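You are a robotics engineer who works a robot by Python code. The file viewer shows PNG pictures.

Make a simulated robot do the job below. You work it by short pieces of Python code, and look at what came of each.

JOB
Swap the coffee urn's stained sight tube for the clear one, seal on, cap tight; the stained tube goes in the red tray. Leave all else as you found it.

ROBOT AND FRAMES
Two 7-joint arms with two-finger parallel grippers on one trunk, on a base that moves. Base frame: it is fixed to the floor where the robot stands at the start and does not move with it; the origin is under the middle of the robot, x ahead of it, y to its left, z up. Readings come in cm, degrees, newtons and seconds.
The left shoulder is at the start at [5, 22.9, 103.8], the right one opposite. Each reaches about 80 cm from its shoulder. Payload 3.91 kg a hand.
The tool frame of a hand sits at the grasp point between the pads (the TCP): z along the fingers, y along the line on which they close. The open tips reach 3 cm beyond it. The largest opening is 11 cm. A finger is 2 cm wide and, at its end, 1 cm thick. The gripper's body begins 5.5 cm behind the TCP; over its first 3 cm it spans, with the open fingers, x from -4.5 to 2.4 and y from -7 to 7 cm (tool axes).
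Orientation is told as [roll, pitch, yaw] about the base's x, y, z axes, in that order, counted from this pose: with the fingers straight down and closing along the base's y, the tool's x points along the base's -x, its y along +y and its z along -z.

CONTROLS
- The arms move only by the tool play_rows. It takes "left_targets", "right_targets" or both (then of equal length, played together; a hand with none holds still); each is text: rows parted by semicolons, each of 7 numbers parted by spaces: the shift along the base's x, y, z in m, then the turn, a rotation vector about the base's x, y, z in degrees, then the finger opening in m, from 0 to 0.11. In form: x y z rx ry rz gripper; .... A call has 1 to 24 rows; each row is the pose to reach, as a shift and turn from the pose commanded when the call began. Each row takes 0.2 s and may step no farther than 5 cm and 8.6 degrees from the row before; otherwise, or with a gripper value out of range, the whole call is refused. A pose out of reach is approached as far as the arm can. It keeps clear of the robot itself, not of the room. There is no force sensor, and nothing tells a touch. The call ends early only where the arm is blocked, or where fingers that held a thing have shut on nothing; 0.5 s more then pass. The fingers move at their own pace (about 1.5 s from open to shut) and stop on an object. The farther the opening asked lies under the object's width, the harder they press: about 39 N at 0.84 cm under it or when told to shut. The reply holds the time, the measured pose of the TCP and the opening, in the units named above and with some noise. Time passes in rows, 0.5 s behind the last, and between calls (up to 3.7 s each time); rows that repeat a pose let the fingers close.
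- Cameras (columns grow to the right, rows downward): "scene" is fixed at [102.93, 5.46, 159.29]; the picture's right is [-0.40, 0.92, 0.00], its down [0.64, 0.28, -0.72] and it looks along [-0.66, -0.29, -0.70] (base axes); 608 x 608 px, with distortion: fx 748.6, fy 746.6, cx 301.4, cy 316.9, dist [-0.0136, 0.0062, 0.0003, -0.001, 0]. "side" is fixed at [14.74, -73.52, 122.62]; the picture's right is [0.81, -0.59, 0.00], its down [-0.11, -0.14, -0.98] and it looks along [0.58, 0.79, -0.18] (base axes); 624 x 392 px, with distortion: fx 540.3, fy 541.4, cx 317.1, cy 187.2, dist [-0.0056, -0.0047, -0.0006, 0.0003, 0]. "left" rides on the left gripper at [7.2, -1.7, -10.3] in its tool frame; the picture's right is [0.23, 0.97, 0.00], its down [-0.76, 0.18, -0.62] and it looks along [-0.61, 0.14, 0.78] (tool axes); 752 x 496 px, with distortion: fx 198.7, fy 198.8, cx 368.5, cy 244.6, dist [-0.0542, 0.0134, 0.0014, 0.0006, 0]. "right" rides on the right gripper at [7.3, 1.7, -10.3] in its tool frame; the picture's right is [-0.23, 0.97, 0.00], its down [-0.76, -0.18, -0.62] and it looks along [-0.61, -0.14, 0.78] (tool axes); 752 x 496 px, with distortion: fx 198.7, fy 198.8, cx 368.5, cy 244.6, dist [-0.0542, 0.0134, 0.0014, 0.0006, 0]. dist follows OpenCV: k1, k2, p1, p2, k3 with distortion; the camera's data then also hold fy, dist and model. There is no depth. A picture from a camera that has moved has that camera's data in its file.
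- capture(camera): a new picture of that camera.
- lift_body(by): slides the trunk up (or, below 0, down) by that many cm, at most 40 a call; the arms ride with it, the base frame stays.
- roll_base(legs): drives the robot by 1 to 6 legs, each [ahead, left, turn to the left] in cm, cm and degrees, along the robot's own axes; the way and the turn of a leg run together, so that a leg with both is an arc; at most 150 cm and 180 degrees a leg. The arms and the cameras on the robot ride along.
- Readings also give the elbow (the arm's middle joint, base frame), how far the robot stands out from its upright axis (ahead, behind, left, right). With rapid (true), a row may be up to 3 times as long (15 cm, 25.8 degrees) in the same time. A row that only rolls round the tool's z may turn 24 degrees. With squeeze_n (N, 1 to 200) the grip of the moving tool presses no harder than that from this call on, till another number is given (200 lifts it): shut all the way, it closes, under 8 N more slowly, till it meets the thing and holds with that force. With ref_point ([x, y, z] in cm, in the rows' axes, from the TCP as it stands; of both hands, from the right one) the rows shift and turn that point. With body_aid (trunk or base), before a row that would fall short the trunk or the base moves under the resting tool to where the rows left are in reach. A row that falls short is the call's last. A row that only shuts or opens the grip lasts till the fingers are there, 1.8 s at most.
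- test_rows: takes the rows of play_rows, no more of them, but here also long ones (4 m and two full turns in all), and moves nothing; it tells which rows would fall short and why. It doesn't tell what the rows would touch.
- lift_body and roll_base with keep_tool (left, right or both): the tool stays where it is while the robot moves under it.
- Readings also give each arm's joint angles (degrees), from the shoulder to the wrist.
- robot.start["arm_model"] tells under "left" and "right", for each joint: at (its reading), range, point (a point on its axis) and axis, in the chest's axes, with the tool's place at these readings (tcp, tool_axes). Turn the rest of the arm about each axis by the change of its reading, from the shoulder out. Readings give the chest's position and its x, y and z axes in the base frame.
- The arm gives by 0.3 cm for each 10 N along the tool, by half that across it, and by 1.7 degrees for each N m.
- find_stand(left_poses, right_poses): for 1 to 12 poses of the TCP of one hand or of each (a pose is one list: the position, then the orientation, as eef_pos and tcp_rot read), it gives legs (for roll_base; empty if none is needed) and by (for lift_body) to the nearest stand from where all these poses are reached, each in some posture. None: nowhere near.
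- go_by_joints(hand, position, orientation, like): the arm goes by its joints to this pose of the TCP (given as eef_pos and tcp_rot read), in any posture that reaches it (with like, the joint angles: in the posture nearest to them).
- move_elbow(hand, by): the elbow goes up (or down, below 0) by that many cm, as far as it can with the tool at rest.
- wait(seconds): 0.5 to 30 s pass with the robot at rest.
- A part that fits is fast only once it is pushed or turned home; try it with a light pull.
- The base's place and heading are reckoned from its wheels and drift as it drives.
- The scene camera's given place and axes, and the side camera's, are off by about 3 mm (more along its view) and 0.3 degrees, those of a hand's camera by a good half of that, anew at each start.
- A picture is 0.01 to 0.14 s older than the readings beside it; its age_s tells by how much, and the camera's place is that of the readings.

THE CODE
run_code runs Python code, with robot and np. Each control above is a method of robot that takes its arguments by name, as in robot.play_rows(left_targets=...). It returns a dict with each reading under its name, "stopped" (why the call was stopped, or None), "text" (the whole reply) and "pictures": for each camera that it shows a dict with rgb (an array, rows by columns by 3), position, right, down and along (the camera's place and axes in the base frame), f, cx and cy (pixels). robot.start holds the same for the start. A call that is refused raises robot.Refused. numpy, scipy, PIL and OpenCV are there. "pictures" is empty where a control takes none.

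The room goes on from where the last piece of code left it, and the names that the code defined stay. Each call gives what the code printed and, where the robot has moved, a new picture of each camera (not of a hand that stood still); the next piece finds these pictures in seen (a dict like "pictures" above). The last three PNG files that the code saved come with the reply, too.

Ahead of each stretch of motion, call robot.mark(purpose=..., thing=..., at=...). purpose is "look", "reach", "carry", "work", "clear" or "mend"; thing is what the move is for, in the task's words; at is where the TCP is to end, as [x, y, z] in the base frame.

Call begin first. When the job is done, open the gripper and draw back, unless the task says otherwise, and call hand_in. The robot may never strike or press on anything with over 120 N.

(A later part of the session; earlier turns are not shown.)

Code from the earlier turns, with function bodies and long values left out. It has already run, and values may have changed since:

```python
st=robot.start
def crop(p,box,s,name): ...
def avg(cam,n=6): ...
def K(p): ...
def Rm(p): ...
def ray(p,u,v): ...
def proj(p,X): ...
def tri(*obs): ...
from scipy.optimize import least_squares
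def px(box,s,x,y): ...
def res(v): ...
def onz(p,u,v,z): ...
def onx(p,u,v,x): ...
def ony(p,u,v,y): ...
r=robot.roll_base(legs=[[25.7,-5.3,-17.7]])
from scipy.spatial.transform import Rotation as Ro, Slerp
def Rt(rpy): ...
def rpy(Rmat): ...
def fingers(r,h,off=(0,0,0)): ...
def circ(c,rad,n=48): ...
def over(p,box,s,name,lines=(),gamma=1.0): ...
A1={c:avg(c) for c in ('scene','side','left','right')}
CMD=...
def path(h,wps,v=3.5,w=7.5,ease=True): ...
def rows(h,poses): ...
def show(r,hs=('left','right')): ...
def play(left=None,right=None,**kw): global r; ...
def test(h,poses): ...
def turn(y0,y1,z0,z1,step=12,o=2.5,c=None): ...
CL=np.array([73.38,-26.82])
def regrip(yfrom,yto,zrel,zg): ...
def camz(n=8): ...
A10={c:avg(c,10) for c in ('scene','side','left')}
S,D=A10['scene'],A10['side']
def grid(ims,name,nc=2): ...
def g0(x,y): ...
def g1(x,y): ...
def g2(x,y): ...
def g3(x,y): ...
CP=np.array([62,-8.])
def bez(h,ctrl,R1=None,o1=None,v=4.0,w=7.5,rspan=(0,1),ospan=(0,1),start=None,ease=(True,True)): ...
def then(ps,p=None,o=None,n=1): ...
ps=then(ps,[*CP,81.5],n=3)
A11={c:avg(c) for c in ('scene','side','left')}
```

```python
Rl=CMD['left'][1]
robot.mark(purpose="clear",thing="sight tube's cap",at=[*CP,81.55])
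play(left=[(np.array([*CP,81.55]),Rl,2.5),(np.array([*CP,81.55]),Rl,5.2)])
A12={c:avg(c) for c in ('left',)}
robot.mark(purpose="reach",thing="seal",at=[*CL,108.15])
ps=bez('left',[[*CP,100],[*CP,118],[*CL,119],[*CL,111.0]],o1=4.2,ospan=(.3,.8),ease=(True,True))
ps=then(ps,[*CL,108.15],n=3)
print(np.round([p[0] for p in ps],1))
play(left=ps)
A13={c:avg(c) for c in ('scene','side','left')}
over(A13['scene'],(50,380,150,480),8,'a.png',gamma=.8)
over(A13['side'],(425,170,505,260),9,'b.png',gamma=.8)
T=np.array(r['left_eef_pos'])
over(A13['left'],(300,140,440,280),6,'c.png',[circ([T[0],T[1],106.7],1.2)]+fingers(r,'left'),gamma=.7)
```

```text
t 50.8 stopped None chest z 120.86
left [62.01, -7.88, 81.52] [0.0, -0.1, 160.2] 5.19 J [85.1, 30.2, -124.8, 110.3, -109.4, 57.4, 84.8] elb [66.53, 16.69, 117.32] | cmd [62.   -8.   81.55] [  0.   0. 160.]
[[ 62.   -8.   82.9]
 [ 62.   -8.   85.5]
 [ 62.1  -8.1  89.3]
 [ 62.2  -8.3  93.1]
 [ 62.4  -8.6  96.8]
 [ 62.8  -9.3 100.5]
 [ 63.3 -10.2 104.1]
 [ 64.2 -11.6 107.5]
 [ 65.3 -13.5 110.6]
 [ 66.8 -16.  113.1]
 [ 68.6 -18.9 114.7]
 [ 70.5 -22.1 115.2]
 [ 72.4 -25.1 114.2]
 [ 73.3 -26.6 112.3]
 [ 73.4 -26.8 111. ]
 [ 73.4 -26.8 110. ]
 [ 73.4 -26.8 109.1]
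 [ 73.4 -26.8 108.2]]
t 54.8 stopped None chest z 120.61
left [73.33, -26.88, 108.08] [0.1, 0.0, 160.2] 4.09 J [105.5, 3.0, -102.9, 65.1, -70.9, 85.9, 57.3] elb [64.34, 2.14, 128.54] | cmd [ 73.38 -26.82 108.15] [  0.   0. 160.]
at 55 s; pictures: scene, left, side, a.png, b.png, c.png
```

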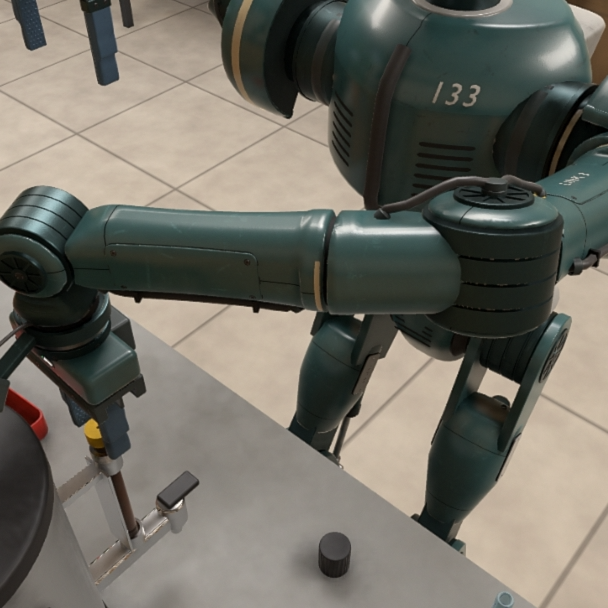

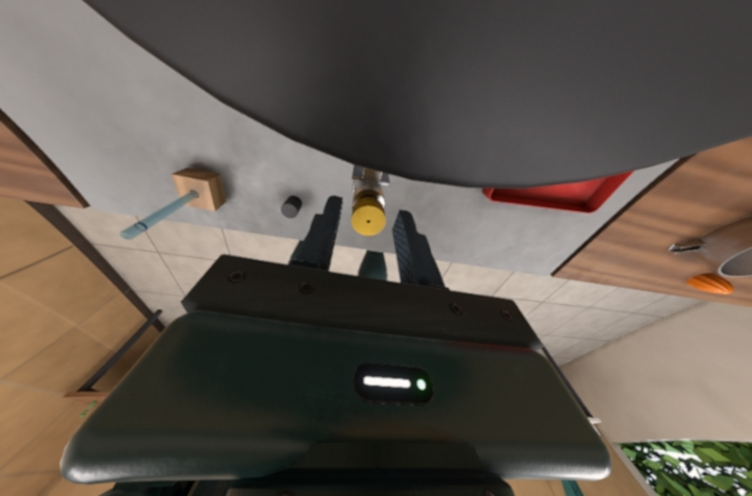

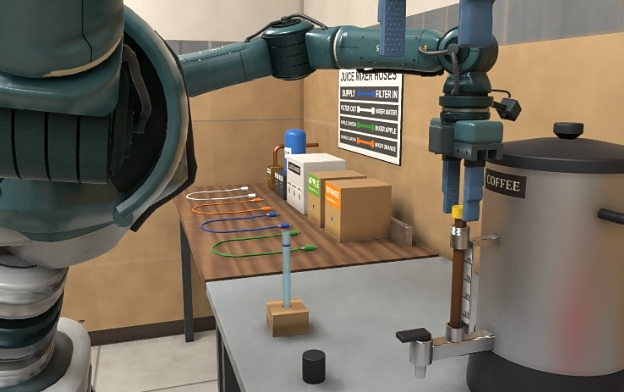

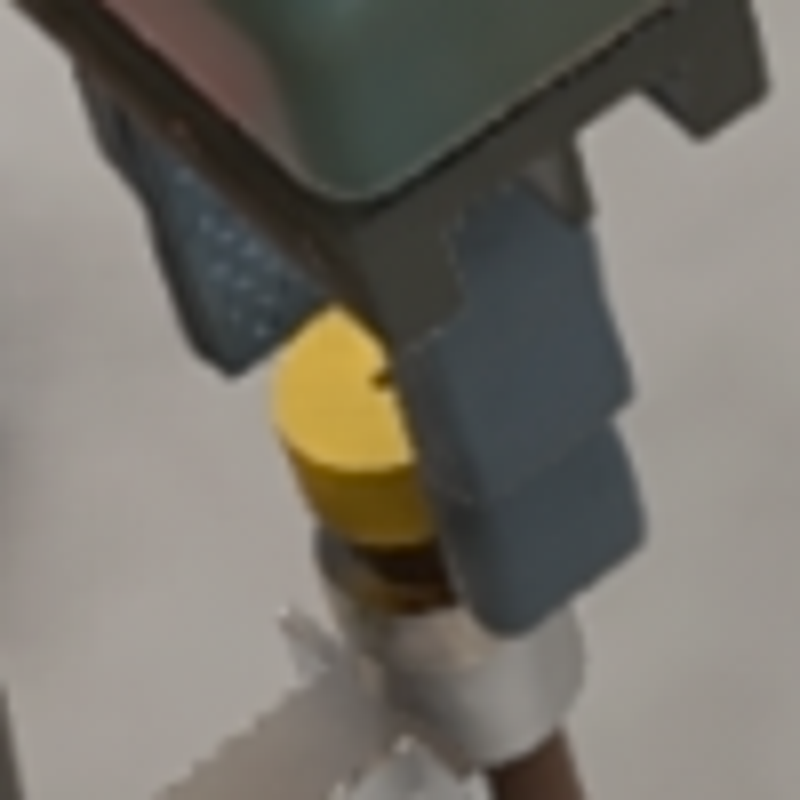

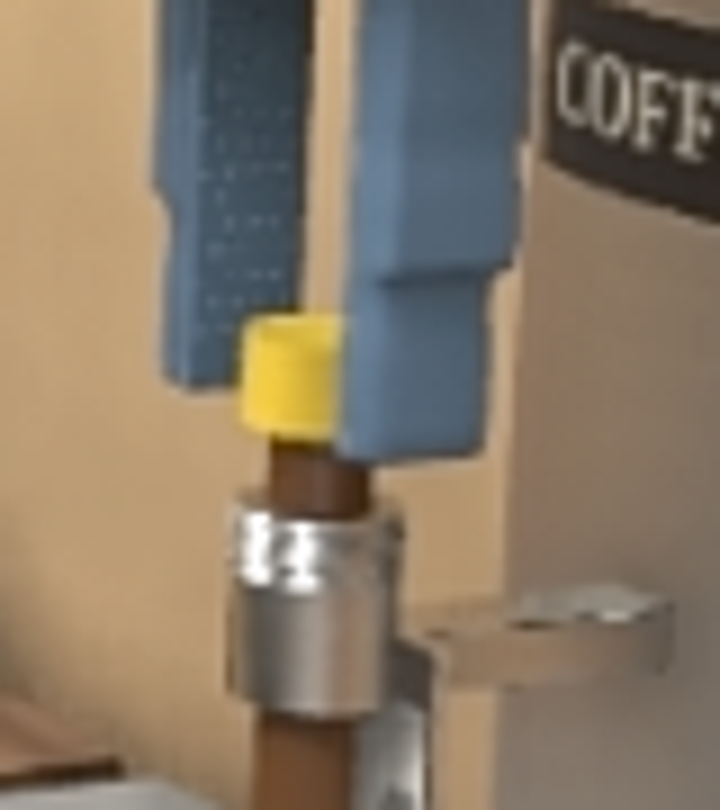

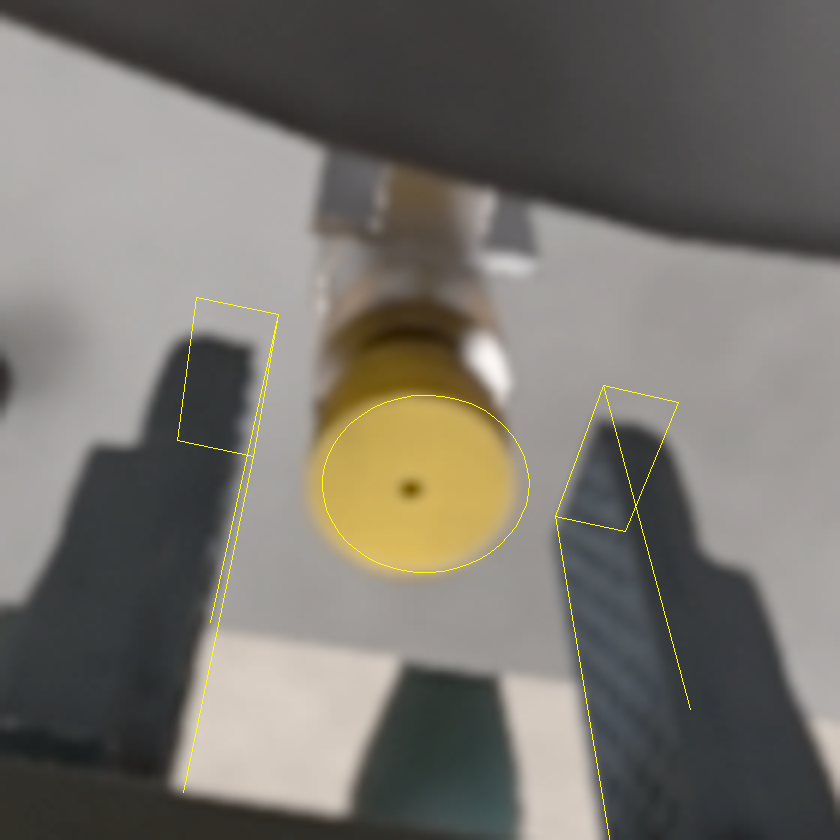

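```python
robot.mark(purpose="work",thing="seal",at=[*CL,109.15])
play(left=[(np.array([*CL,108.15]),Rl,1.3)],squeeze_n=20)
A14={c:avg(c) for c in ('scene','side','left')};r14=r;print(camz())
play(left=path('left',[([*CL,109.15],None,None)],v=.5))
A15={c:avg(c) for c in ('scene','side','left')}
grid([over(a['side'],(425,185,505,355),6,None,gamma=.8) for a in (A14,A15)],'b.png')
```

```text
t 56.0 stopped None chest z 120.61
left [73.18, -26.92, 108.24] [0.1, 0.0, 160.2] 2.41 J [105.6, 3.0, -102.9, 65.1, -70.9, 86.0, 57.3] elb [64.34, 2.14, 128.54] | cmd [ 73.38 -26.82 108.15] [  0.   0. 160.]
108.26
t 56.7 stopped None chest z 120.61
left [73.31, -26.71, 109.11] [0.1, 0.0, 160.2] 2.4 J [106.4, 3.0, -102.4, 64.6, -70.4, 87.0, 56.9] elb [64.54, 2.26, 129.1] | cmd [ 73.38 -26.82 109.15] [  0.   0. 160.]
at 57 s; pictures: scene, left, side, b.png
```

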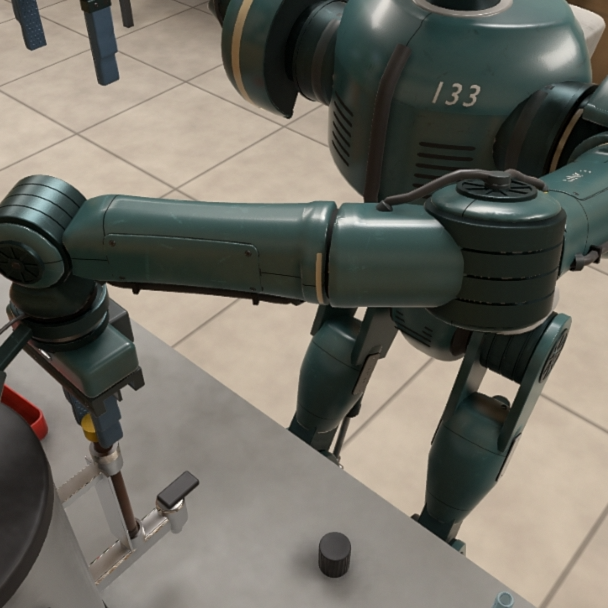

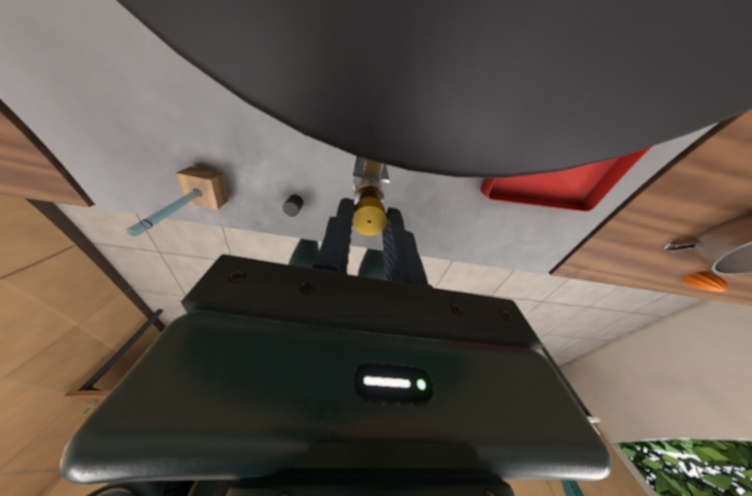

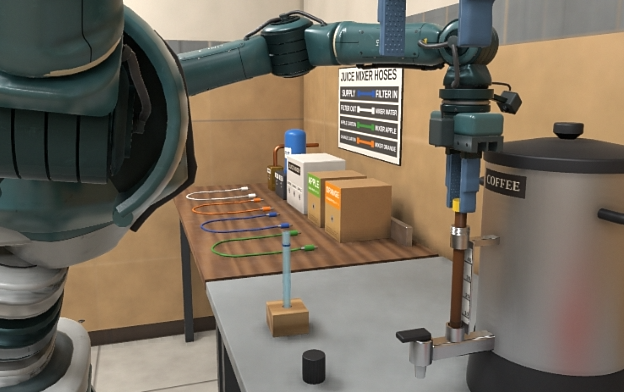

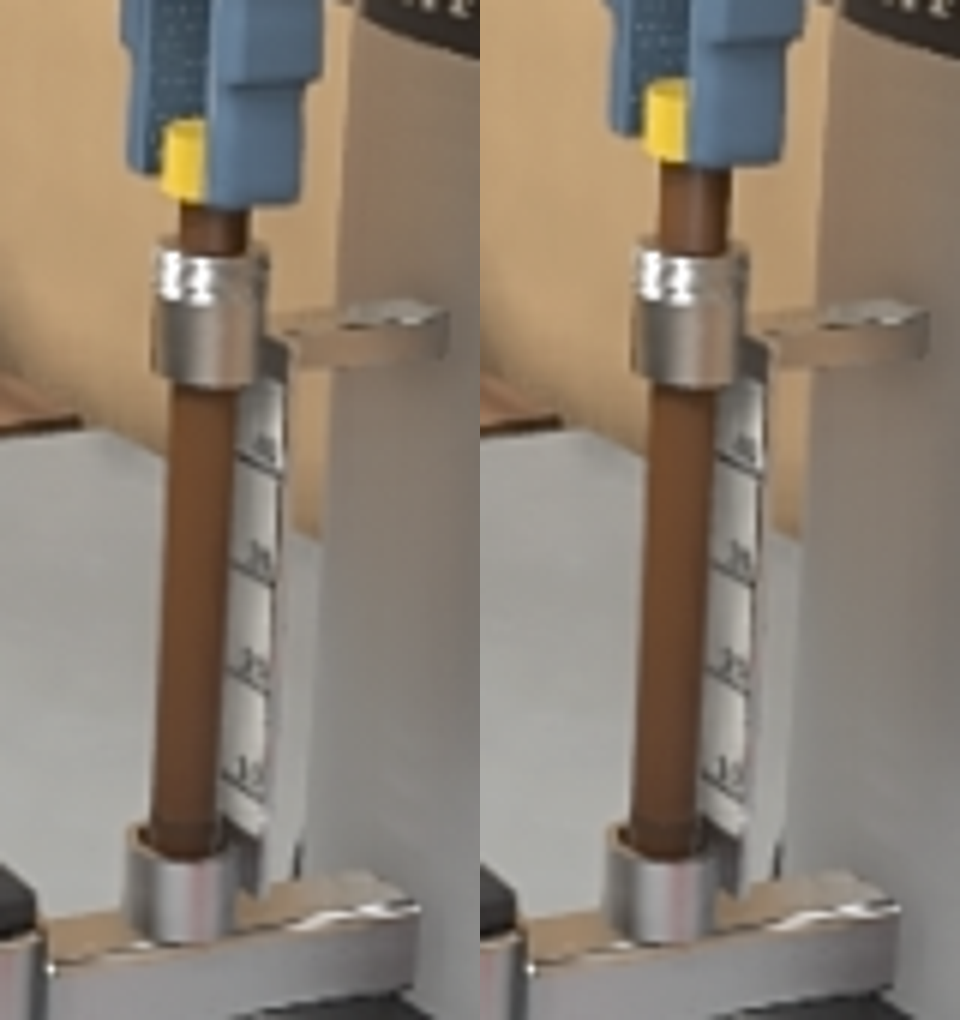

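```python
AM=st['arm_model']
CHp=np.array([24.4,-9.03,120.72]);CHR=Ro.from_euler('z',-17.4,degrees=True).as_matrix()
def fk(h,q):
    m=AM[h];Rr=np.eye(3);t=np.zeros(3);pts=[];axs=[]
    for a,p,ax,qq in zip(m['at'],m['point'],m['axis'],q):
        p=np.array(p);ax=np.array(ax)/np.linalg.norm(ax)
        pts.append(CHR@(Rr@p+t)+CHp);axs.append(CHR@Rr@ax)
        Rj=Ro.from_rotvec(ax*np.radians(qq-a)).as_matrix();t=Rr@(p-Rj@p)+t;Rr=Rr@Rj
    return CHR@(Rr@np.array(m['tcp'])+t)+CHp,CHR@Rr@np.array(m['tool_axes']).T,np.array(pts),np.array(axs)
def track(h,q,poses,verbose=3):
    q=np.array(q,float);rg=np.array(AM[h]['range']);mid=rg.mean(1);half=(rg[:,1]-rg[:,0])/2
    for i,(p,Rr,o) in enumerate(poses):
        for it in range(15):
            P_,R_,pts,axs=fk(h,q)
            e=np.r_[(p-P_)/20,Ro.from_matrix(Rr@R_.T).as_rotvec()]
            J=np.r_[np.cross(axs,P_-pts).T/20,axs.T];Ji=J.T@np.linalg.inv(J@J.T+1e-4*np.eye(6))
            u=(q-mid)/half;dq=Ji@e+(np.eye(7)-Ji@J)@(-0.03*u**3)*(it<8)
            q=np.clip(q+np.degrees(dq),rg[:,0],rg[:,1])
        if verbose and (i%verbose==0 or i==len(poses)-1): print(i,p.round(0),q.round(0),'elb',pts[3].round(0),'err',round(np.linalg.norm(e),3))
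    return q
def side(psi,up,pitch=0):
    z=np.array([np.cos(np.radians(psi))*np.cos(np.radians(pitch)),np.sin(np.radians(psi))*np.cos(np.radians(pitch)),-np.sin(np.radians(pitch))])
    y=np.array([-np.sin(np.radians(psi)),np.cos(np.radians(psi)),0])*(-1 if up else 1)
    return np.c_[np.cross(y,z),y,z]
q0=r['right_joint angles'];print(fk('right',q0)[0],r['right_eef_pos'])
for up in (False,True):
    print('up',up)
    p1=bez('right',[[55,-35,115],[66,-28,105.3]],side(10,up));q=track('right',q0,p1,5)
    p2=bez('right',[[73.4,-26.8,105.3]],start=p1[-1]);q=track('right',q,p2,50)
    p3=bez('right',[[73.4,-26.8,124]],start=p2[-1]);q3=track('right',q,p3,50)
    for yaw,pp in ((72.6,[65.8,-57.2,80]),(-107.4,[60.8,-73.4,80])):
        print(' tray yaw',yaw)
        p4=bez('right',[[55,-50,120],pp],Rt([0,0,yaw]),start=p3[-1]);q=track('right',q3,p4,6)
        p5=bez('right',[[50,-40,105],[68.6,10,95]],side(50,up),start=p4[-1]);q=track('right',q,p5,8)
```

```text
[ 46.48581287 -44.3349121  128.16682965] [46.55, -44.4, 128.1]
up False
0 [ 47. -44. 127.] [  -7.  128.   42.  113.  -43.   96. -137.] elb [ 19. -56. 141.] err 0.0
5 [ 53. -38. 119.] [ -12.  125.   40.  140.  -78.   56. -115.] elb [ 20. -58. 139.] err 0.0
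10 [ 61. -32. 110.] [ -61.  133.   49.  144. -164.   65.  -65.] elb [ 35. -59. 131.] err 0.243
14 [ 66. -28. 105.] [ -66.  147.   28.  144. -164.  107.  -29.] elb [ 41. -55. 130.] err 1.448
0 [ 67. -28. 105.] [ -66.  147.   29.  142. -164.  104.  -30.] elb [ 41. -55. 130.] err 1.432
3 [ 73. -27. 105.] [ -66.  147.   33.  130. -164.   93.  -30.] elb [ 41. -55. 130.] err 1.475
0 [ 73. -27. 107.] [ -66.  147.   35.  130. -164.   89.  -33.] elb [ 41. -55. 130.] err 1.377
6 [ 73. -27. 124.] [ -66.  143.   72.  124. -164.   56.  -74.] elb [ 40. -56. 131.] err 0.216
 tray yaw 72.6
0 [ 73. -28. 124.] [ -66.  140.   73.  125. -164.   53.  -79.] elb [ 39. -57. 130.] err 0.141
6 [ 63. -45. 113.] [ -18.  140.    1.  123. -119.  -13. -140.] elb [ 25. -54. 143.] err 0.0
12 [ 63. -55.  92.] [ -57.  147.   -0.   91. -164.  -25. -114.] elb [ 39. -55. 133.] err 0.24
16 [ 66. -57.  80.] [ -66.  147.   -3.   70. -164.  -30. -112.] elb [ 41. -56. 129.] err 0.958
0 [ 65. -56.  81.] [ -66.  147.   -3.   72. -164.  -30. -112.] elb [ 41. -56. 129.] err 0.86
8 [ 59. -32.  96.] [ -53.  147.   21.  122. -158.   -5. -118.] elb [ 39. -55. 135.] err 0.014
16 [65. -1. 97.] [ -66.  147.   37.  144. -164.  115.  -21.] elb [ 41. -55. 130.] err 2.903
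20 [69. 10. 95.] [ -66.  147.  -23.  144. -164.  115.   -1.] elb [ 41. -54. 132.] err 3.36
 tray yaw -107.4
0 [ 73. -28. 124.] [ -66.  142.   72.  125. -164.   58.  -74.] elb [ 39. -56. 131.] err 0.185
6 [ 63. -44. 116.] [ -46.  119.   48.  139. -150.   62.  -60.] elb [ 27. -61. 131.] err 0.0
12 [ 60. -59. 101.] [ -43.  115.   25.  119. -127.   48.  -58.] elb [ 24. -62. 129.] err 0.0
18 [ 60. -71.  83.] [ -66.  140.   14.   61.  -35.   38. -105.] elb [ 38. -58. 129.] err 0.687
20 [ 61. -73.  80.] [ -66.  146.    7.   46.  -11.   46. -116.] elb [ 40. -57. 129.] err 0.961
0 [ 60. -72.  81.] [ -66.  146.    4.   54.  -12.   41. -117.] elb [ 40. -56. 129.] err 0.967
8 [ 57. -46.  94.] [ -51.  147.    5.  132.   -0.  -39. -162.] elb [ 38. -55. 136.] err 0.004
16 [ 61. -16.  98.] [ -66.  147.   31.  142.  -27. -107. -172.] elb [ 41. -55. 130.] err 1.55
24 [69. 10. 95.] [ -66.  147.   37.  117.  -67.  -93. -172.] elb [ 41. -55. 130.] err 2.709
up True
0 [ 47. -44. 128.] [  -8.  129.   41.  111.  -41.   98. -136.] elb [ 19. -56. 141.] err 0.0
5 [ 50. -40. 123.] [ -15.  120.   38.  116.  -35.   77. -114.] elb [ 20. -59. 136.] err 0.0
10 [ 54. -37. 117.] [-21. 111.  31. 127. -34.  44. -97.] elb [ 20. -61. 131.] err 0.0
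15 [ 59. -33. 112.] [-47. 111.  36. 136. -31.  -1. -90.] elb [ 23. -63. 128.] err 0.0
20 [ 64. -29. 107.] [-66. 143.  32. 135. -39. -65. -54.] elb [ 40. -57. 129.] err 0.024
23 [ 66. -28. 105.] [-66. 147.  36. 132. -30. -84. -46.] elb [ 41. -55. 130.] err 0.488
0 [ 67. -28. 105.] [-66. 147.  37. 130. -29. -82. -45.] elb [ 41. -55. 130.] err 0.519
3 [ 73. -27. 105.] [-66. 147.  42. 119. -26. -74. -44.] elb [ 41. -55. 130.] err 0.721
0 [ 73. -27. 107.] [-66. 147.  44. 120. -24. -73. -45.] elb [ 42. -55. 130.] err 0.643
6 [ 73. -27. 124.] [-56. 147.  60. 123.   3. -55. -62.] elb [ 40. -54. 135.] err 0.023
 tray yaw 72.6
0 [ 73. -28. 124.] [-54. 147.  58. 125.   5. -56. -60.] elb [ 39. -54. 136.] err 0.0
6 [ 64. -41. 117.] [-41. 130.  44. 139.  32. -63. -49.] elb [ 30. -59. 136.] err 0.0
12 [ 62. -51. 101.] [-50. 129.  31. 123.  52. -53. -39.] elb [ 31. -60. 133.] err 0.0
18 [ 65. -57.  83.] [-66. 147.  21.  78. 122. -34. -69.] elb [ 41. -55. 130.] err 0.538
20 [ 66. -57.  80.] [-66. 147.  21.  69. 138. -37. -79.] elb [ 41. -55. 130.] err 0.857
0 [ 65. -57.  81.] [-66. 147.  20.  73. 134. -34. -76.] elb [ 41. -55. 130.] err 0.735
8 [ 59. -36.  95.] [-66. 145.  34. 136.  21. -58.  -4.] elb [ 40. -56. 130.] err 0.0
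16 [ 62. -10.  98.] [ -66.  147.   49.  144.  -20. -115.  -29.] elb [ 42. -55. 130.] err 1.95
23 [69. 10. 95.] [ -66.  147.   48.  144.  -49. -115.  -76.] elb [ 42. -55. 131.] err 3.399
 tray yaw -107.4
0 [ 73. -28. 124.] [-53. 145.  57. 125.   3. -52. -62.] elb [ 38. -54. 136.] err 0.0
6 [ 63. -45. 115.] [-16. 125.   7. 125.   4.   4. -86.] elb [ 21. -59. 137.] err 0.0
12 [ 59. -61.  99.] [-41. 125.   6.  94. -21.  34. -94.] elb [ 28. -60. 133.] err 0.0
18 [ 61. -73.  81.] [ -66.  145.    5.   50.  -10.   45. -116.] elb [ 40. -56. 129.] err 0.946
19 [ 61. -73.  80.] [ -66.  147.    4.   48.   -8.   45. -117.] elb [ 40. -56. 129.] err 1.032
0 [ 60. -72.  81.] [ -66.  146.    3.   52.   -8.   44. -117.] elb [ 41. -56. 129.] err 1.018
8 [ 57. -46.  94.] [-51. 133.  12. 110. -19.  24. -95.] elb [ 32. -59. 133.] err 0.0
16 [ 61. -16.  98.] [-66. 147.  42. 127. -36. -28. -56.] elb [ 41. -55. 130.] err 0.536
24 [69. 10. 95.] [ -66.  147.   48.  144.  -49. -115.  -76.] elb [ 42. -55. 131.] err 3.399
at 57 s; pictures: none, as the robot has not moved
```

```python
def iks(h,p,Rr,n=30):
    rg=np.array(AM[h]['range']);mid=rg.mean(1);half=(rg[:,1]-rg[:,0])/2;out=[];rs=np.random.RandomState(0)
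    for k in range(n):
        def f(q):
            P_,R_,pts,_=fk(h,q);return np.r_[(p-P_),30*Ro.from_matrix(Rr@R_.T).as_rotvec(),.3*((q-mid)/half)**2]
        s=least_squares(f,mid+half*rs.uniform(-.9,.9,7),bounds=(rg[:,0],rg[:,1]),max_nfev=60)
        if np.linalg.norm(s.fun[:6])<.1 and all(np.abs(s.x-o).max()>25 for o in out): out.append(s.x)
    return out
for up in (False,True):
    for q in iks('right',np.array([62,-31.,106]),side(20,up),10): print(up,q.round(),fk('right',q)[2][3].round())
```

```text
False [  8.  47. -35. 135.  -6. -24.  48.] [ 20. -55.  99.]
False [   0.   36.  -25.  135. -164.   25. -161.] [ 19. -50.  95.]
True [  -7.   15.  -11.  135. -138.   37.  -21.] [ 18. -39.  91.]
True [ 34.  60. -65. 135. -36. -32. -90.] [ 24. -60. 107.]
True [ 40.  61. -72. 135. 142.  34.  94.] [ 25. -61. 108.]
True [ -9.   6.  -7. 135.  46. -44. 149.] [ 19. -34.  90.]
at 57 s; pictures: none, as the robot has not moved
```

```python
for up,qs in ((False,[8,47,-35,135,-6,-24,48]),(True,[34,60,-65,135,-36,-32,-90]),(True,[-7,15,-11,135,-138,37,-21]),(True,[40,61,-72,135,142,34,94])):
    print('up',up,qs)
    s0=(np.array([62,-31.,106]),side(20,up),5)
    p2=bez('right',[[73.4,-26.8,105.3]],start=s0);q=track('right',qs,p2,50)
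    p3=bez('right',[[73.4,-26.8,124]],start=p2[-1]);q3=track('right',q,p3,50)
    for yaw,pp in ((72.6,[65.8,-57.2,80]),(-107.4,[60.8,-73.4,80])):
        print(' tray yaw',yaw)
        p4=bez('right',[[55,-50,120],pp],Rt([0,0,yaw]),start=p3[-1]);q=track('right',q3,p4,7)
        p5=bez('right',[[50,-40,105],[68.6,10,95]],side(50,up),start=p4[-1]);q=track('right',q,p5,9)
```

```text
up False [8, 47, -35, 135, -6, -24, 48]
0 [ 63. -31. 106.] [ 11.  45. -37. 133.  -5. -25.  47.] elb [ 22. -54.  99.] err 0.0
4 [ 73. -27. 105.] [ 29.  29. -47. 114.  -3. -26.  42.] elb [ 32. -50.  97.] err 0.0
0 [ 73. -27. 107.] [ 30.  30. -47. 115.  -1. -28.  42.] elb [ 33. -50.  98.] err 0.0
6 [ 73. -27. 124.] [ 58.  31. -46. 121.  23. -50.  41.] elb [ 41. -53. 107.] err 0.0
 tray yaw 72.6
0 [ 73. -28. 124.] [ 59.  34. -46. 123.  28. -49.  40.] elb [ 40. -55. 108.] err 0.0
7 [ 62. -47. 110.] [ 58.  75. -51. 115. 100. -53. -33.] elb [ 22. -63. 117.] err 0.0
14 [ 65. -56.  84.] [ 56.  48. -69.  73.  75. -74. -65.] elb [ 34. -59. 109.] err 0.0
16 [ 66. -57.  80.] [ 57.  40. -72.  61.  70. -75. -70.] elb [ 37. -56. 108.] err 0.0
0 [ 65. -56.  81.] [ 56.  43. -70.  66.  71. -75. -69.] elb [ 36. -57. 108.] err 0.0
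9 [ 59. -28.  97.] [ 45.  52. -59. 125.  74. -57. -20.] elb [ 30. -59. 107.] err 0.0
18 [67.  6. 96.] [ 24.  -6. -66.  87.  17. -17.   1.] elb [ 36. -31.  93.] err 0.0
20 [69. 10. 95.] [ 23. -14. -66.  75.  15.  -6.   1.] elb [ 37. -27.  94.] err 0.0
 tray yaw -107.4
0 [ 73. -28. 124.] [ 57.  32. -45. 123.  22. -52.  43.] elb [ 40. -54. 107.] err 0.0
7 [ 62. -46. 115.] [ 35.  58. -23. 138.  34. -75.  75.] elb [ 26. -60. 108.] err 0.0
14 [ 59. -62.  97.] [ 23.  63. -21. 110.  48. -77.  88.] elb [ 21. -61. 108.] err 0.0
21 [ 61. -73.  80.] [ 54.  35. -35.  27.  49. -77.  72.] elb [ 38. -55. 107.] err 0.0
0 [ 60. -72.  81.] [ 48.  40. -34.  41.  51. -80.  76.] elb [ 35. -56. 105.] err 0.0
9 [ 57. -42.  95.] [ 11.  58. -33. 137.  23. -68. 102.] elb [ 19. -58. 104.] err 0.0
18 [63. -8. 98.] [ 19.  15. -70. 119. -26. -45.  71.] elb [ 31. -41.  92.] err 0.0
24 [69. 10. 95.] [ 30. -11. -74.  75. -38.  -8.  64.] elb [ 39. -29.  95.] err 0.0
up True [34, 60, -65, 135, -36, -32, -90]
0 [ 63. -31. 106.] [ 36.  57. -66. 133. -34. -32. -92.] elb [ 26. -60. 106.] err 0.0
4 [ 73. -27. 105.] [ 49.  39. -72. 114. -27. -31. -97.] elb [ 35. -56. 105.] err 0.0
0 [ 73. -27. 107.] [ 51.  40. -73. 115. -24. -32. -97.] elb [ 36. -56. 106.] err 0.0
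6 [ 73. -27. 124.] [  84.   42.  -77.  121.   12.  -42. -105.] elb [ 40. -58. 119.] err 0.0
 tray yaw 72.6
0 [ 73. -28. 124.] [  84.   44.  -77.  123.   13.  -44. -104.] elb [ 39. -59. 119.] err 0.0
7 [ 63. -43. 115.] [ 78.  66. -71. 139.  33. -70. -82.] elb [ 27. -63. 118.] err 0.0
14 [ 62. -53.  97.] [ 64.  65. -74. 116.  48. -74. -65.] elb [ 27. -62. 115.] err 0.0
21 [ 66. -57.  80.] [ 57.  40. -72.  61.  70. -74. -70.] elb [ 37. -56. 108.] err 0.0
0 [ 65. -57.  81.] [ 56.  43. -72.  67.  69. -74. -68.] elb [ 36. -57. 108.] err 0.0
9 [ 59. -33.  96.] [ 51.  50. -79. 139.  15. -80. -53.] elb [ 32. -59. 108.] err 0.0
18 [64. -3. 97.] [ 48.   9. -96. 109. -32. -55. -78.] elb [ 43. -42. 100.] err 0.0
23 [69. 10. 95.] [ 46. -10. -93.  75. -59. -22. -72.] elb [ 45. -32. 100.] err 0.0
 tray yaw -107.4
0 [ 73. -28. 124.] [  86.   46.  -78.  123.   16.  -40. -107.] elb [ 38. -59. 120.] err 0.0
7 [ 62. -48. 113.] [  55.   79.  -45.  116.  106.  -48. -172.] elb [ 20. -63. 118.] err 0.719
14 [ 60. -65.  93.] [  48.   64.  -47.   77.   90.  -77. -172.] elb [ 25. -62. 112.] err 1.474
19 [ 61. -73.  80.] [ -66.  -23. -147.    2. -164. -115.  172.] elb [  1. -12. 111.] err 6.362
0 [ 60. -72.  81.] [ -66.  -23. -147.    2. -164. -115.  172.] elb [  1. -12. 111.] err 6.302
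9 [ 57. -42.  95.] [ -66.  -23. -147.    2. -164. -115.  172.] elb [  1. -12. 111.] err 4.993
18 [63. -8. 98.] [ -66.  -23. -147.    2. -164. -115.  172.] elb [  1. -12. 111.] err 4.404
24 [69. 10. 95.] [ -66.  -23. -147.    2. -164. -115.  172.] elb [  1. -12. 111.] err 4.534
up True [-7, 15, -11, 135, -138, 37, -21]
0 [ 63. -31. 106.] [  -5.   13.  -12.  133. -139.   38.  -22.] elb [ 20. -38.  90.] err 0.0
4 [ 73. -27. 105.] [  10.    1.  -18.  114. -146.   37.  -23.] elb [ 29. -35.  91.] err 0.0
0 [ 73. -27. 107.] [  11.    1.  -18.  115. -147.   39.  -22.] elb [ 30. -35.  91.] err 0.0
6 [ 73. -27. 124.] [  39.    3.  -20.  121. -155.   64.    4.] elb [ 42. -39.  98.] err 0.0
 tray yaw 72.6
0 [ 73. -28. 124.] [  39.    5.  -21.  123. -156.   66.    9.] elb [ 42. -40.  98.] err 0.0
7 [ 63. -43. 115.] [  31.   29.  -13.  139. -157.   93.   55.] elb [ 33. -51.  98.] err 0.0
14 [ 62. -53.  97.] [  26.   44.  -22.  116. -147.   94.   92.] elb [ 27. -56. 101.] err 0.0
21 [ 66. -57.  80.] [  45.   34.  -45.   61. -128.   85.  104.] elb [ 36. -54. 103.] err 0.0
0 [ 65. -57.  81.] [  44.   38.  -48.   67. -126.   84.  106.] elb [ 35. -55. 103.] err 0.0
9 [ 59. -33.  96.] [  39.   48.  -66.  139. -164.   82.  118.] elb [ 30. -57. 104.] err 0.066
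18 [64. -3. 97.] [ 109.  -23. -145.  113. -164.   84.  172.] elb [ 52. -28. 128.] err 0.72
23 [69. 10. 95.] [  98.  -23. -147.   92. -164.   81.  170.] elb [ 53. -28. 123.] err 1.595
 tray yaw -107.4
0 [ 73. -28. 124.] [  40.    7.  -20.  123. -151.   65.    6.] elb [ 42. -42.  98.] err 0.0
7 [ 62. -48. 113.] [ 28.  57.  -5. 116. -90.  71. -29.] elb [ 24. -60. 107.] err 0.0
14 [ 60. -65.  93.] [ 40.  61. -35.  77. -97.  82. -77.] elb [ 26. -61. 109.] err 0.0
19 [ 61. -73.  80.] [  59.   39.  -59.   27. -110.   73. -106.] elb [ 38. -56. 108.] err 0.0
0 [ 60. -72.  81.] [  57.   43.  -60.   36. -107.   74. -101.] elb [ 36. -58. 108.] err 0.0
9 [ 57. -42.  95.] [ 44.  69. -56. 115. -86.  59. -48.] elb [ 23. -62. 112.] err 0.0
18 [63. -8. 98.] [  29.   20.  -62.  117. -144.   39.   -2.] elb [ 34. -45.  95.] err 0.0
24 [69. 10. 95.] [  20.  -15.  -62.   75. -145.    8.  -24.] elb [ 36. -26.  93.] err 0.0
up True [40, 61, -72, 135, 142, 34, 94]
0 [ 63. -31. 106.] [ 42.  58. -73. 133. 144.  34.  93.] elb [ 27. -60. 108.] err 0.0
4 [ 73. -27. 105.] [ 53.  40. -77. 114. 151.  33.  89.] elb [ 36. -56. 106.] err 0.0
0 [ 73. -27. 107.] [ 55.  41. -78. 115. 154.  34.  88.] elb [ 36. -56. 107.] err 0.0
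6 [ 73. -27. 124.] [ 131.   33. -131.  121.  164.   42.  135.] elb [ 38. -54. 137.] err 0.078
 tray yaw 72.6
0 [ 73. -28. 124.] [ 137.   30. -136.  123.  164.   44.  142.] elb [ 37. -52. 140.] err 0.078
7 [ 63. -43. 115.] [ 158.   48. -147.  144.  164.   59.  146.] elb [ 25. -56. 140.] err 1.305
14 [ 62. -53.  97.] [ 136.   59. -147.  141.  164.   58.  158.] elb [ 28. -61. 131.] err 1.662
21 [ 66. -57.  80.] [ 43.  -8.  39.  61. 150.  93.  61.] elb [ 44. -36.  99.] err 0.0
0 [ 65. -57.  81.] [ 42. -11.  41.  67. 148.  94.  57.] elb [ 44. -34.  99.] err 0.0
9 [ 59. -33.  96.] [-10. -23.  -8. 139. 164.  84.  30.] elb [ 23. -20.  92.] err 0.154
18 [64. -3. 97.] [ 10.   2. -62. 109. 157.  35.  51.] elb [ 29. -34.  90.] err 0.0
23 [69. 10. 95.] [ 30. -11. -75.  75. 140.   8.  65.] elb [ 39. -29.  95.] err 0.0
 tray yaw -107.4
0 [ 73. -28. 124.] [ 135.   34. -135.  123.  164.   39.  138.] elb [ 36. -54. 138.] err 0.035
7 [ 62. -48. 113.] [ 133.   79. -132.  116.  120.  -35.  139.] elb [ 19. -63. 125.] err 0.0
14 [ 60. -65.  93.] [  88.   68. -106.   77.  112.  -60.  100.] elb [ 27. -63. 120.] err 0.0
19 [ 61. -73.  80.] [ 67.  40. -93.  27.  99. -66.  75.] elb [ 39. -57. 111.] err 0.0
0 [ 60. -72.  81.] [ 67.  45. -91.  36.  96. -67.  80.] elb [ 37. -58. 112.] err 0.0
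9 [ 57. -42.  95.] [ 58.  71. -73. 115.  98. -53. 132.] elb [ 24. -63. 115.] err 0.0
18 [63. -8. 98.] [ 20.  14. -52. 117.  39. -46. 165.] elb [ 31. -42.  92.] err 0.0
24 [69. 10. 95.] [ 15. -18. -57.  75.  51. -11. 134.] elb [ 34. -25.  93.] err 0.0
at 57 s; pictures: none, as the robot has not moved
```

```python
LP=np.array([68,14,119.])
ps=path('left',[([*CL,111],None,None)],v=1.0,ease=False)
ps+=bez('left',[[*CL,118],[68,-15,119],LP],start=ps[-1])
test('left',ps)
robot.mark(purpose="carry",thing="seal",at=list(LP))
play(left=ps)
A16={c:avg(c,10) for c in ('scene','side')}
grid([over(A16['scene'],(70,410,140,490),10,None,gamma=.8),over(A16['side'],(425,185,495,265),10,None,gamma=.8)],'a.png')
PR=np.array([60,-34,108.])
q1=track('right',[8,47,-35,135,-6,-24,48],[(PR,side(20,False),5)],1)
q0=np.array(r['right_joint angles'])
for f in np.linspace(0,1,11):
    P_,R_,pts,_=fk('right',q0+(q1-q0)*f);print(P_.round(),pts[5].round(),pts[3].round())
print(Rt([0,-90,20]).round(2),side(20,False).round(2))
```

```text
every row is in reach
t 60.3 stopped None chest z 120.87
left [68.09, 14.01, 118.98] [0.2, 0.1, 160.2] 2.4 J [125.5, 75.5, -95.9, 114.4, -69.3, 111.7, 40.1] elb [52.46, 37.11, 126.21] | cmd [ 68.  14. 119.] [  0.   0. 160.]
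0 [ 60. -34. 108.] [  4.  55. -27. 139.  -3. -21.  52.] elb [ 18. -57. 103.] err 0.0
[ 46. -44. 128.] [ 46. -44. 147.] [ 19. -56. 141.]
[ 48. -44. 125.] [ 46. -49. 143.] [ 18. -58. 138.]
[ 50. -43. 123.] [ 45. -52. 139.] [ 17. -60. 134.]
[ 51. -42. 121.] [ 45. -54. 134.] [ 16. -61. 130.]
[ 53. -41. 120.] [ 44. -55. 129.] [ 15. -62. 126.]
[ 55. -40. 119.] [ 44. -55. 124.] [ 15. -63. 122.]
[ 57. -40. 118.] [ 44. -54. 119.] [ 15. -62. 118.]
[ 58. -40. 116.] [ 43. -51. 115.] [ 15. -62. 114.]
[ 59. -39. 114.] [ 43. -48. 112.] [ 16. -61. 110.]
[ 60. -37. 111.] [ 43. -45. 109.] [ 17. -59. 106.]
[ 60. -34. 108.] [ 42. -41. 108.] [ 18. -57. 103.]
[[-0.   -0.34  0.94]
 [-0.    0.94  0.34]
 [-1.   -0.   -0.  ]] [[-0.   -0.34  0.94]
 [ 0.    0.94  0.34]
 [-1.    0.   -0.  ]]
at 60 s; pictures: scene, left, side, a.png
```

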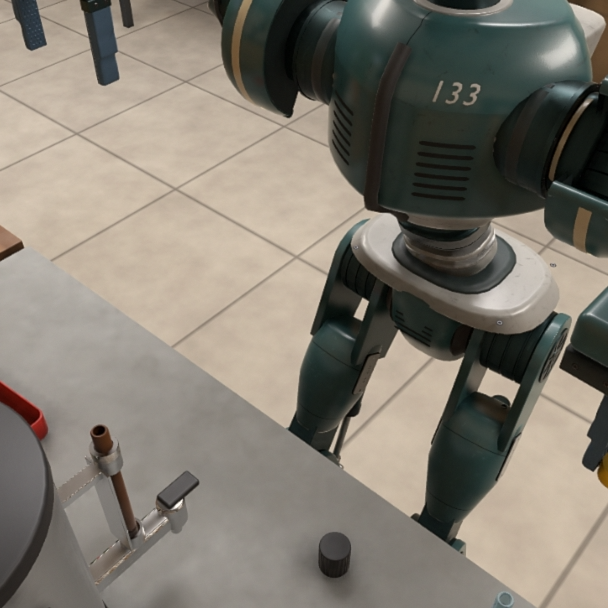

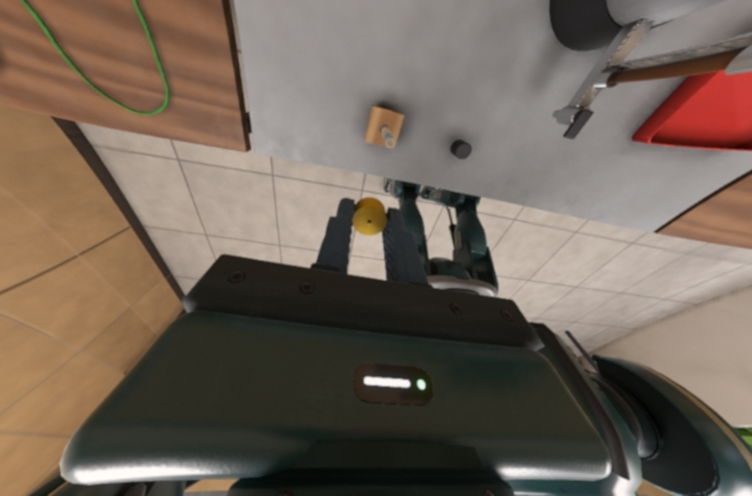

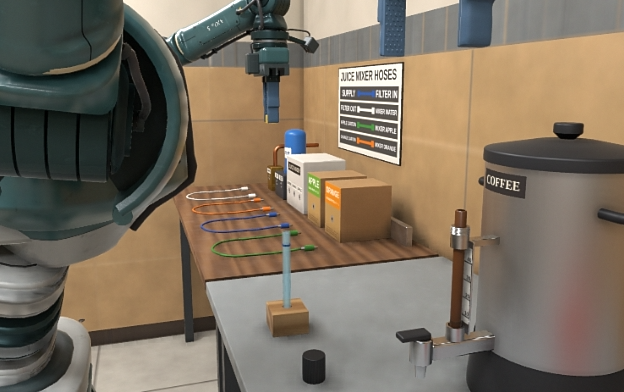

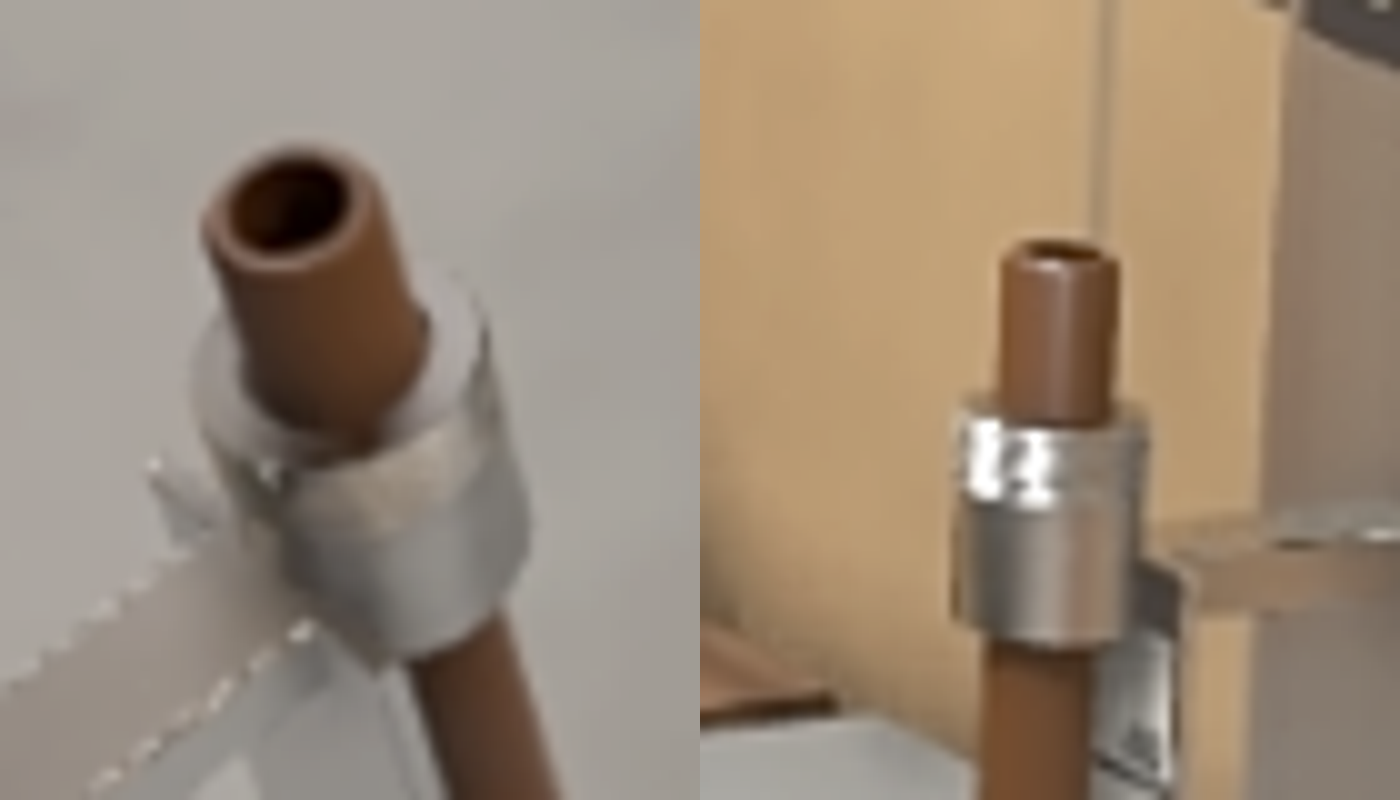

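```python
import warnings;warnings.filterwarnings('ignore')
print('tube top',tri((A16['scene'],*px((70,410),10,290,206)),(A16['side'],*px((425,185),10,361,253))))
robot.mark(purpose="reach",thing="stained sight tube",at=[73.4,-26.8,105.2])
r=robot.go_by_joints(hand='right',position=list(PR),orientation=[0,-90,20],like=[float(x) for x in q1])
CMD['right']=[PR.copy(),side(20,False),11.0];show(r)
if not r['stopped'] and np.linalg.norm(np.array(r['right_eef_pos'])-PR)<1:
    d20=side(20,False)[:,2];GT=np.array([73.42,-26.82,105.2])
    ps=bez('right',[GT-9*d20,GT-4.5*d20],o1=4.0,v=2.2)
    play(right=ps)
    A17={c:avg(c) for c in ('scene','side','right')};r17=r
    ls=fingers(r,'right')
    AXr=np.array([73.42,-26.82])
    over(A17['scene'],(60,340,220,500),6,'a.png',ls,gamma=.8)
    over(A17['side'],(370,170,500,270),7,'b.png',ls,gamma=.8)
    over(A17['right'],(270,0,470,290),4,'c.png',ls+[circ([*AXr,106.1],.75),circ([*AXr,103.9],1.25),circ([*AXr,100.95],1.25),circ([*AXr,96],.75)],gamma=.8)
```

```text
tube top (array([ 73.27, -26.77, 106.29]), [0.06, 0.06])
t 65.1 stopped None chest z 120.56
left [68.09, 13.92, 119.14] [0.1, 0.0, 160.2] 2.4 J [128.3, 75.2, -98.9, 114.2, -68.8, 111.3, 39.9] elb [52.39, 36.86, 126.49] | cmd [ 68.  14. 119.] [  0.   0. 160.]
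right [59.98, -33.92, 108.06] [149.9, -89.9, -129.7] 10.99 J [16.6, 64.6, -43.1, 139.6, -25.9, -24.4, 81.2] elb [19.64, -60.62, 107.12] | cmd [ 60. -34. 108.] [ 20. -90.   0.]
t 67.2 stopped None chest z 120.56
right [69.21, -28.45, 105.19] [164.7, -90.0, -144.5] 4.01 J [32.6, 42.5, -56.7, 122.4, -19.2, -28.2, 67.6] elb [29.46, -55.54, 101.06] | cmd [ 69.19 -28.36 105.2 ] [ 20. -90.   0.]
at 67 s; pictures: scene, right, side, a.png, b.png, c.png
```

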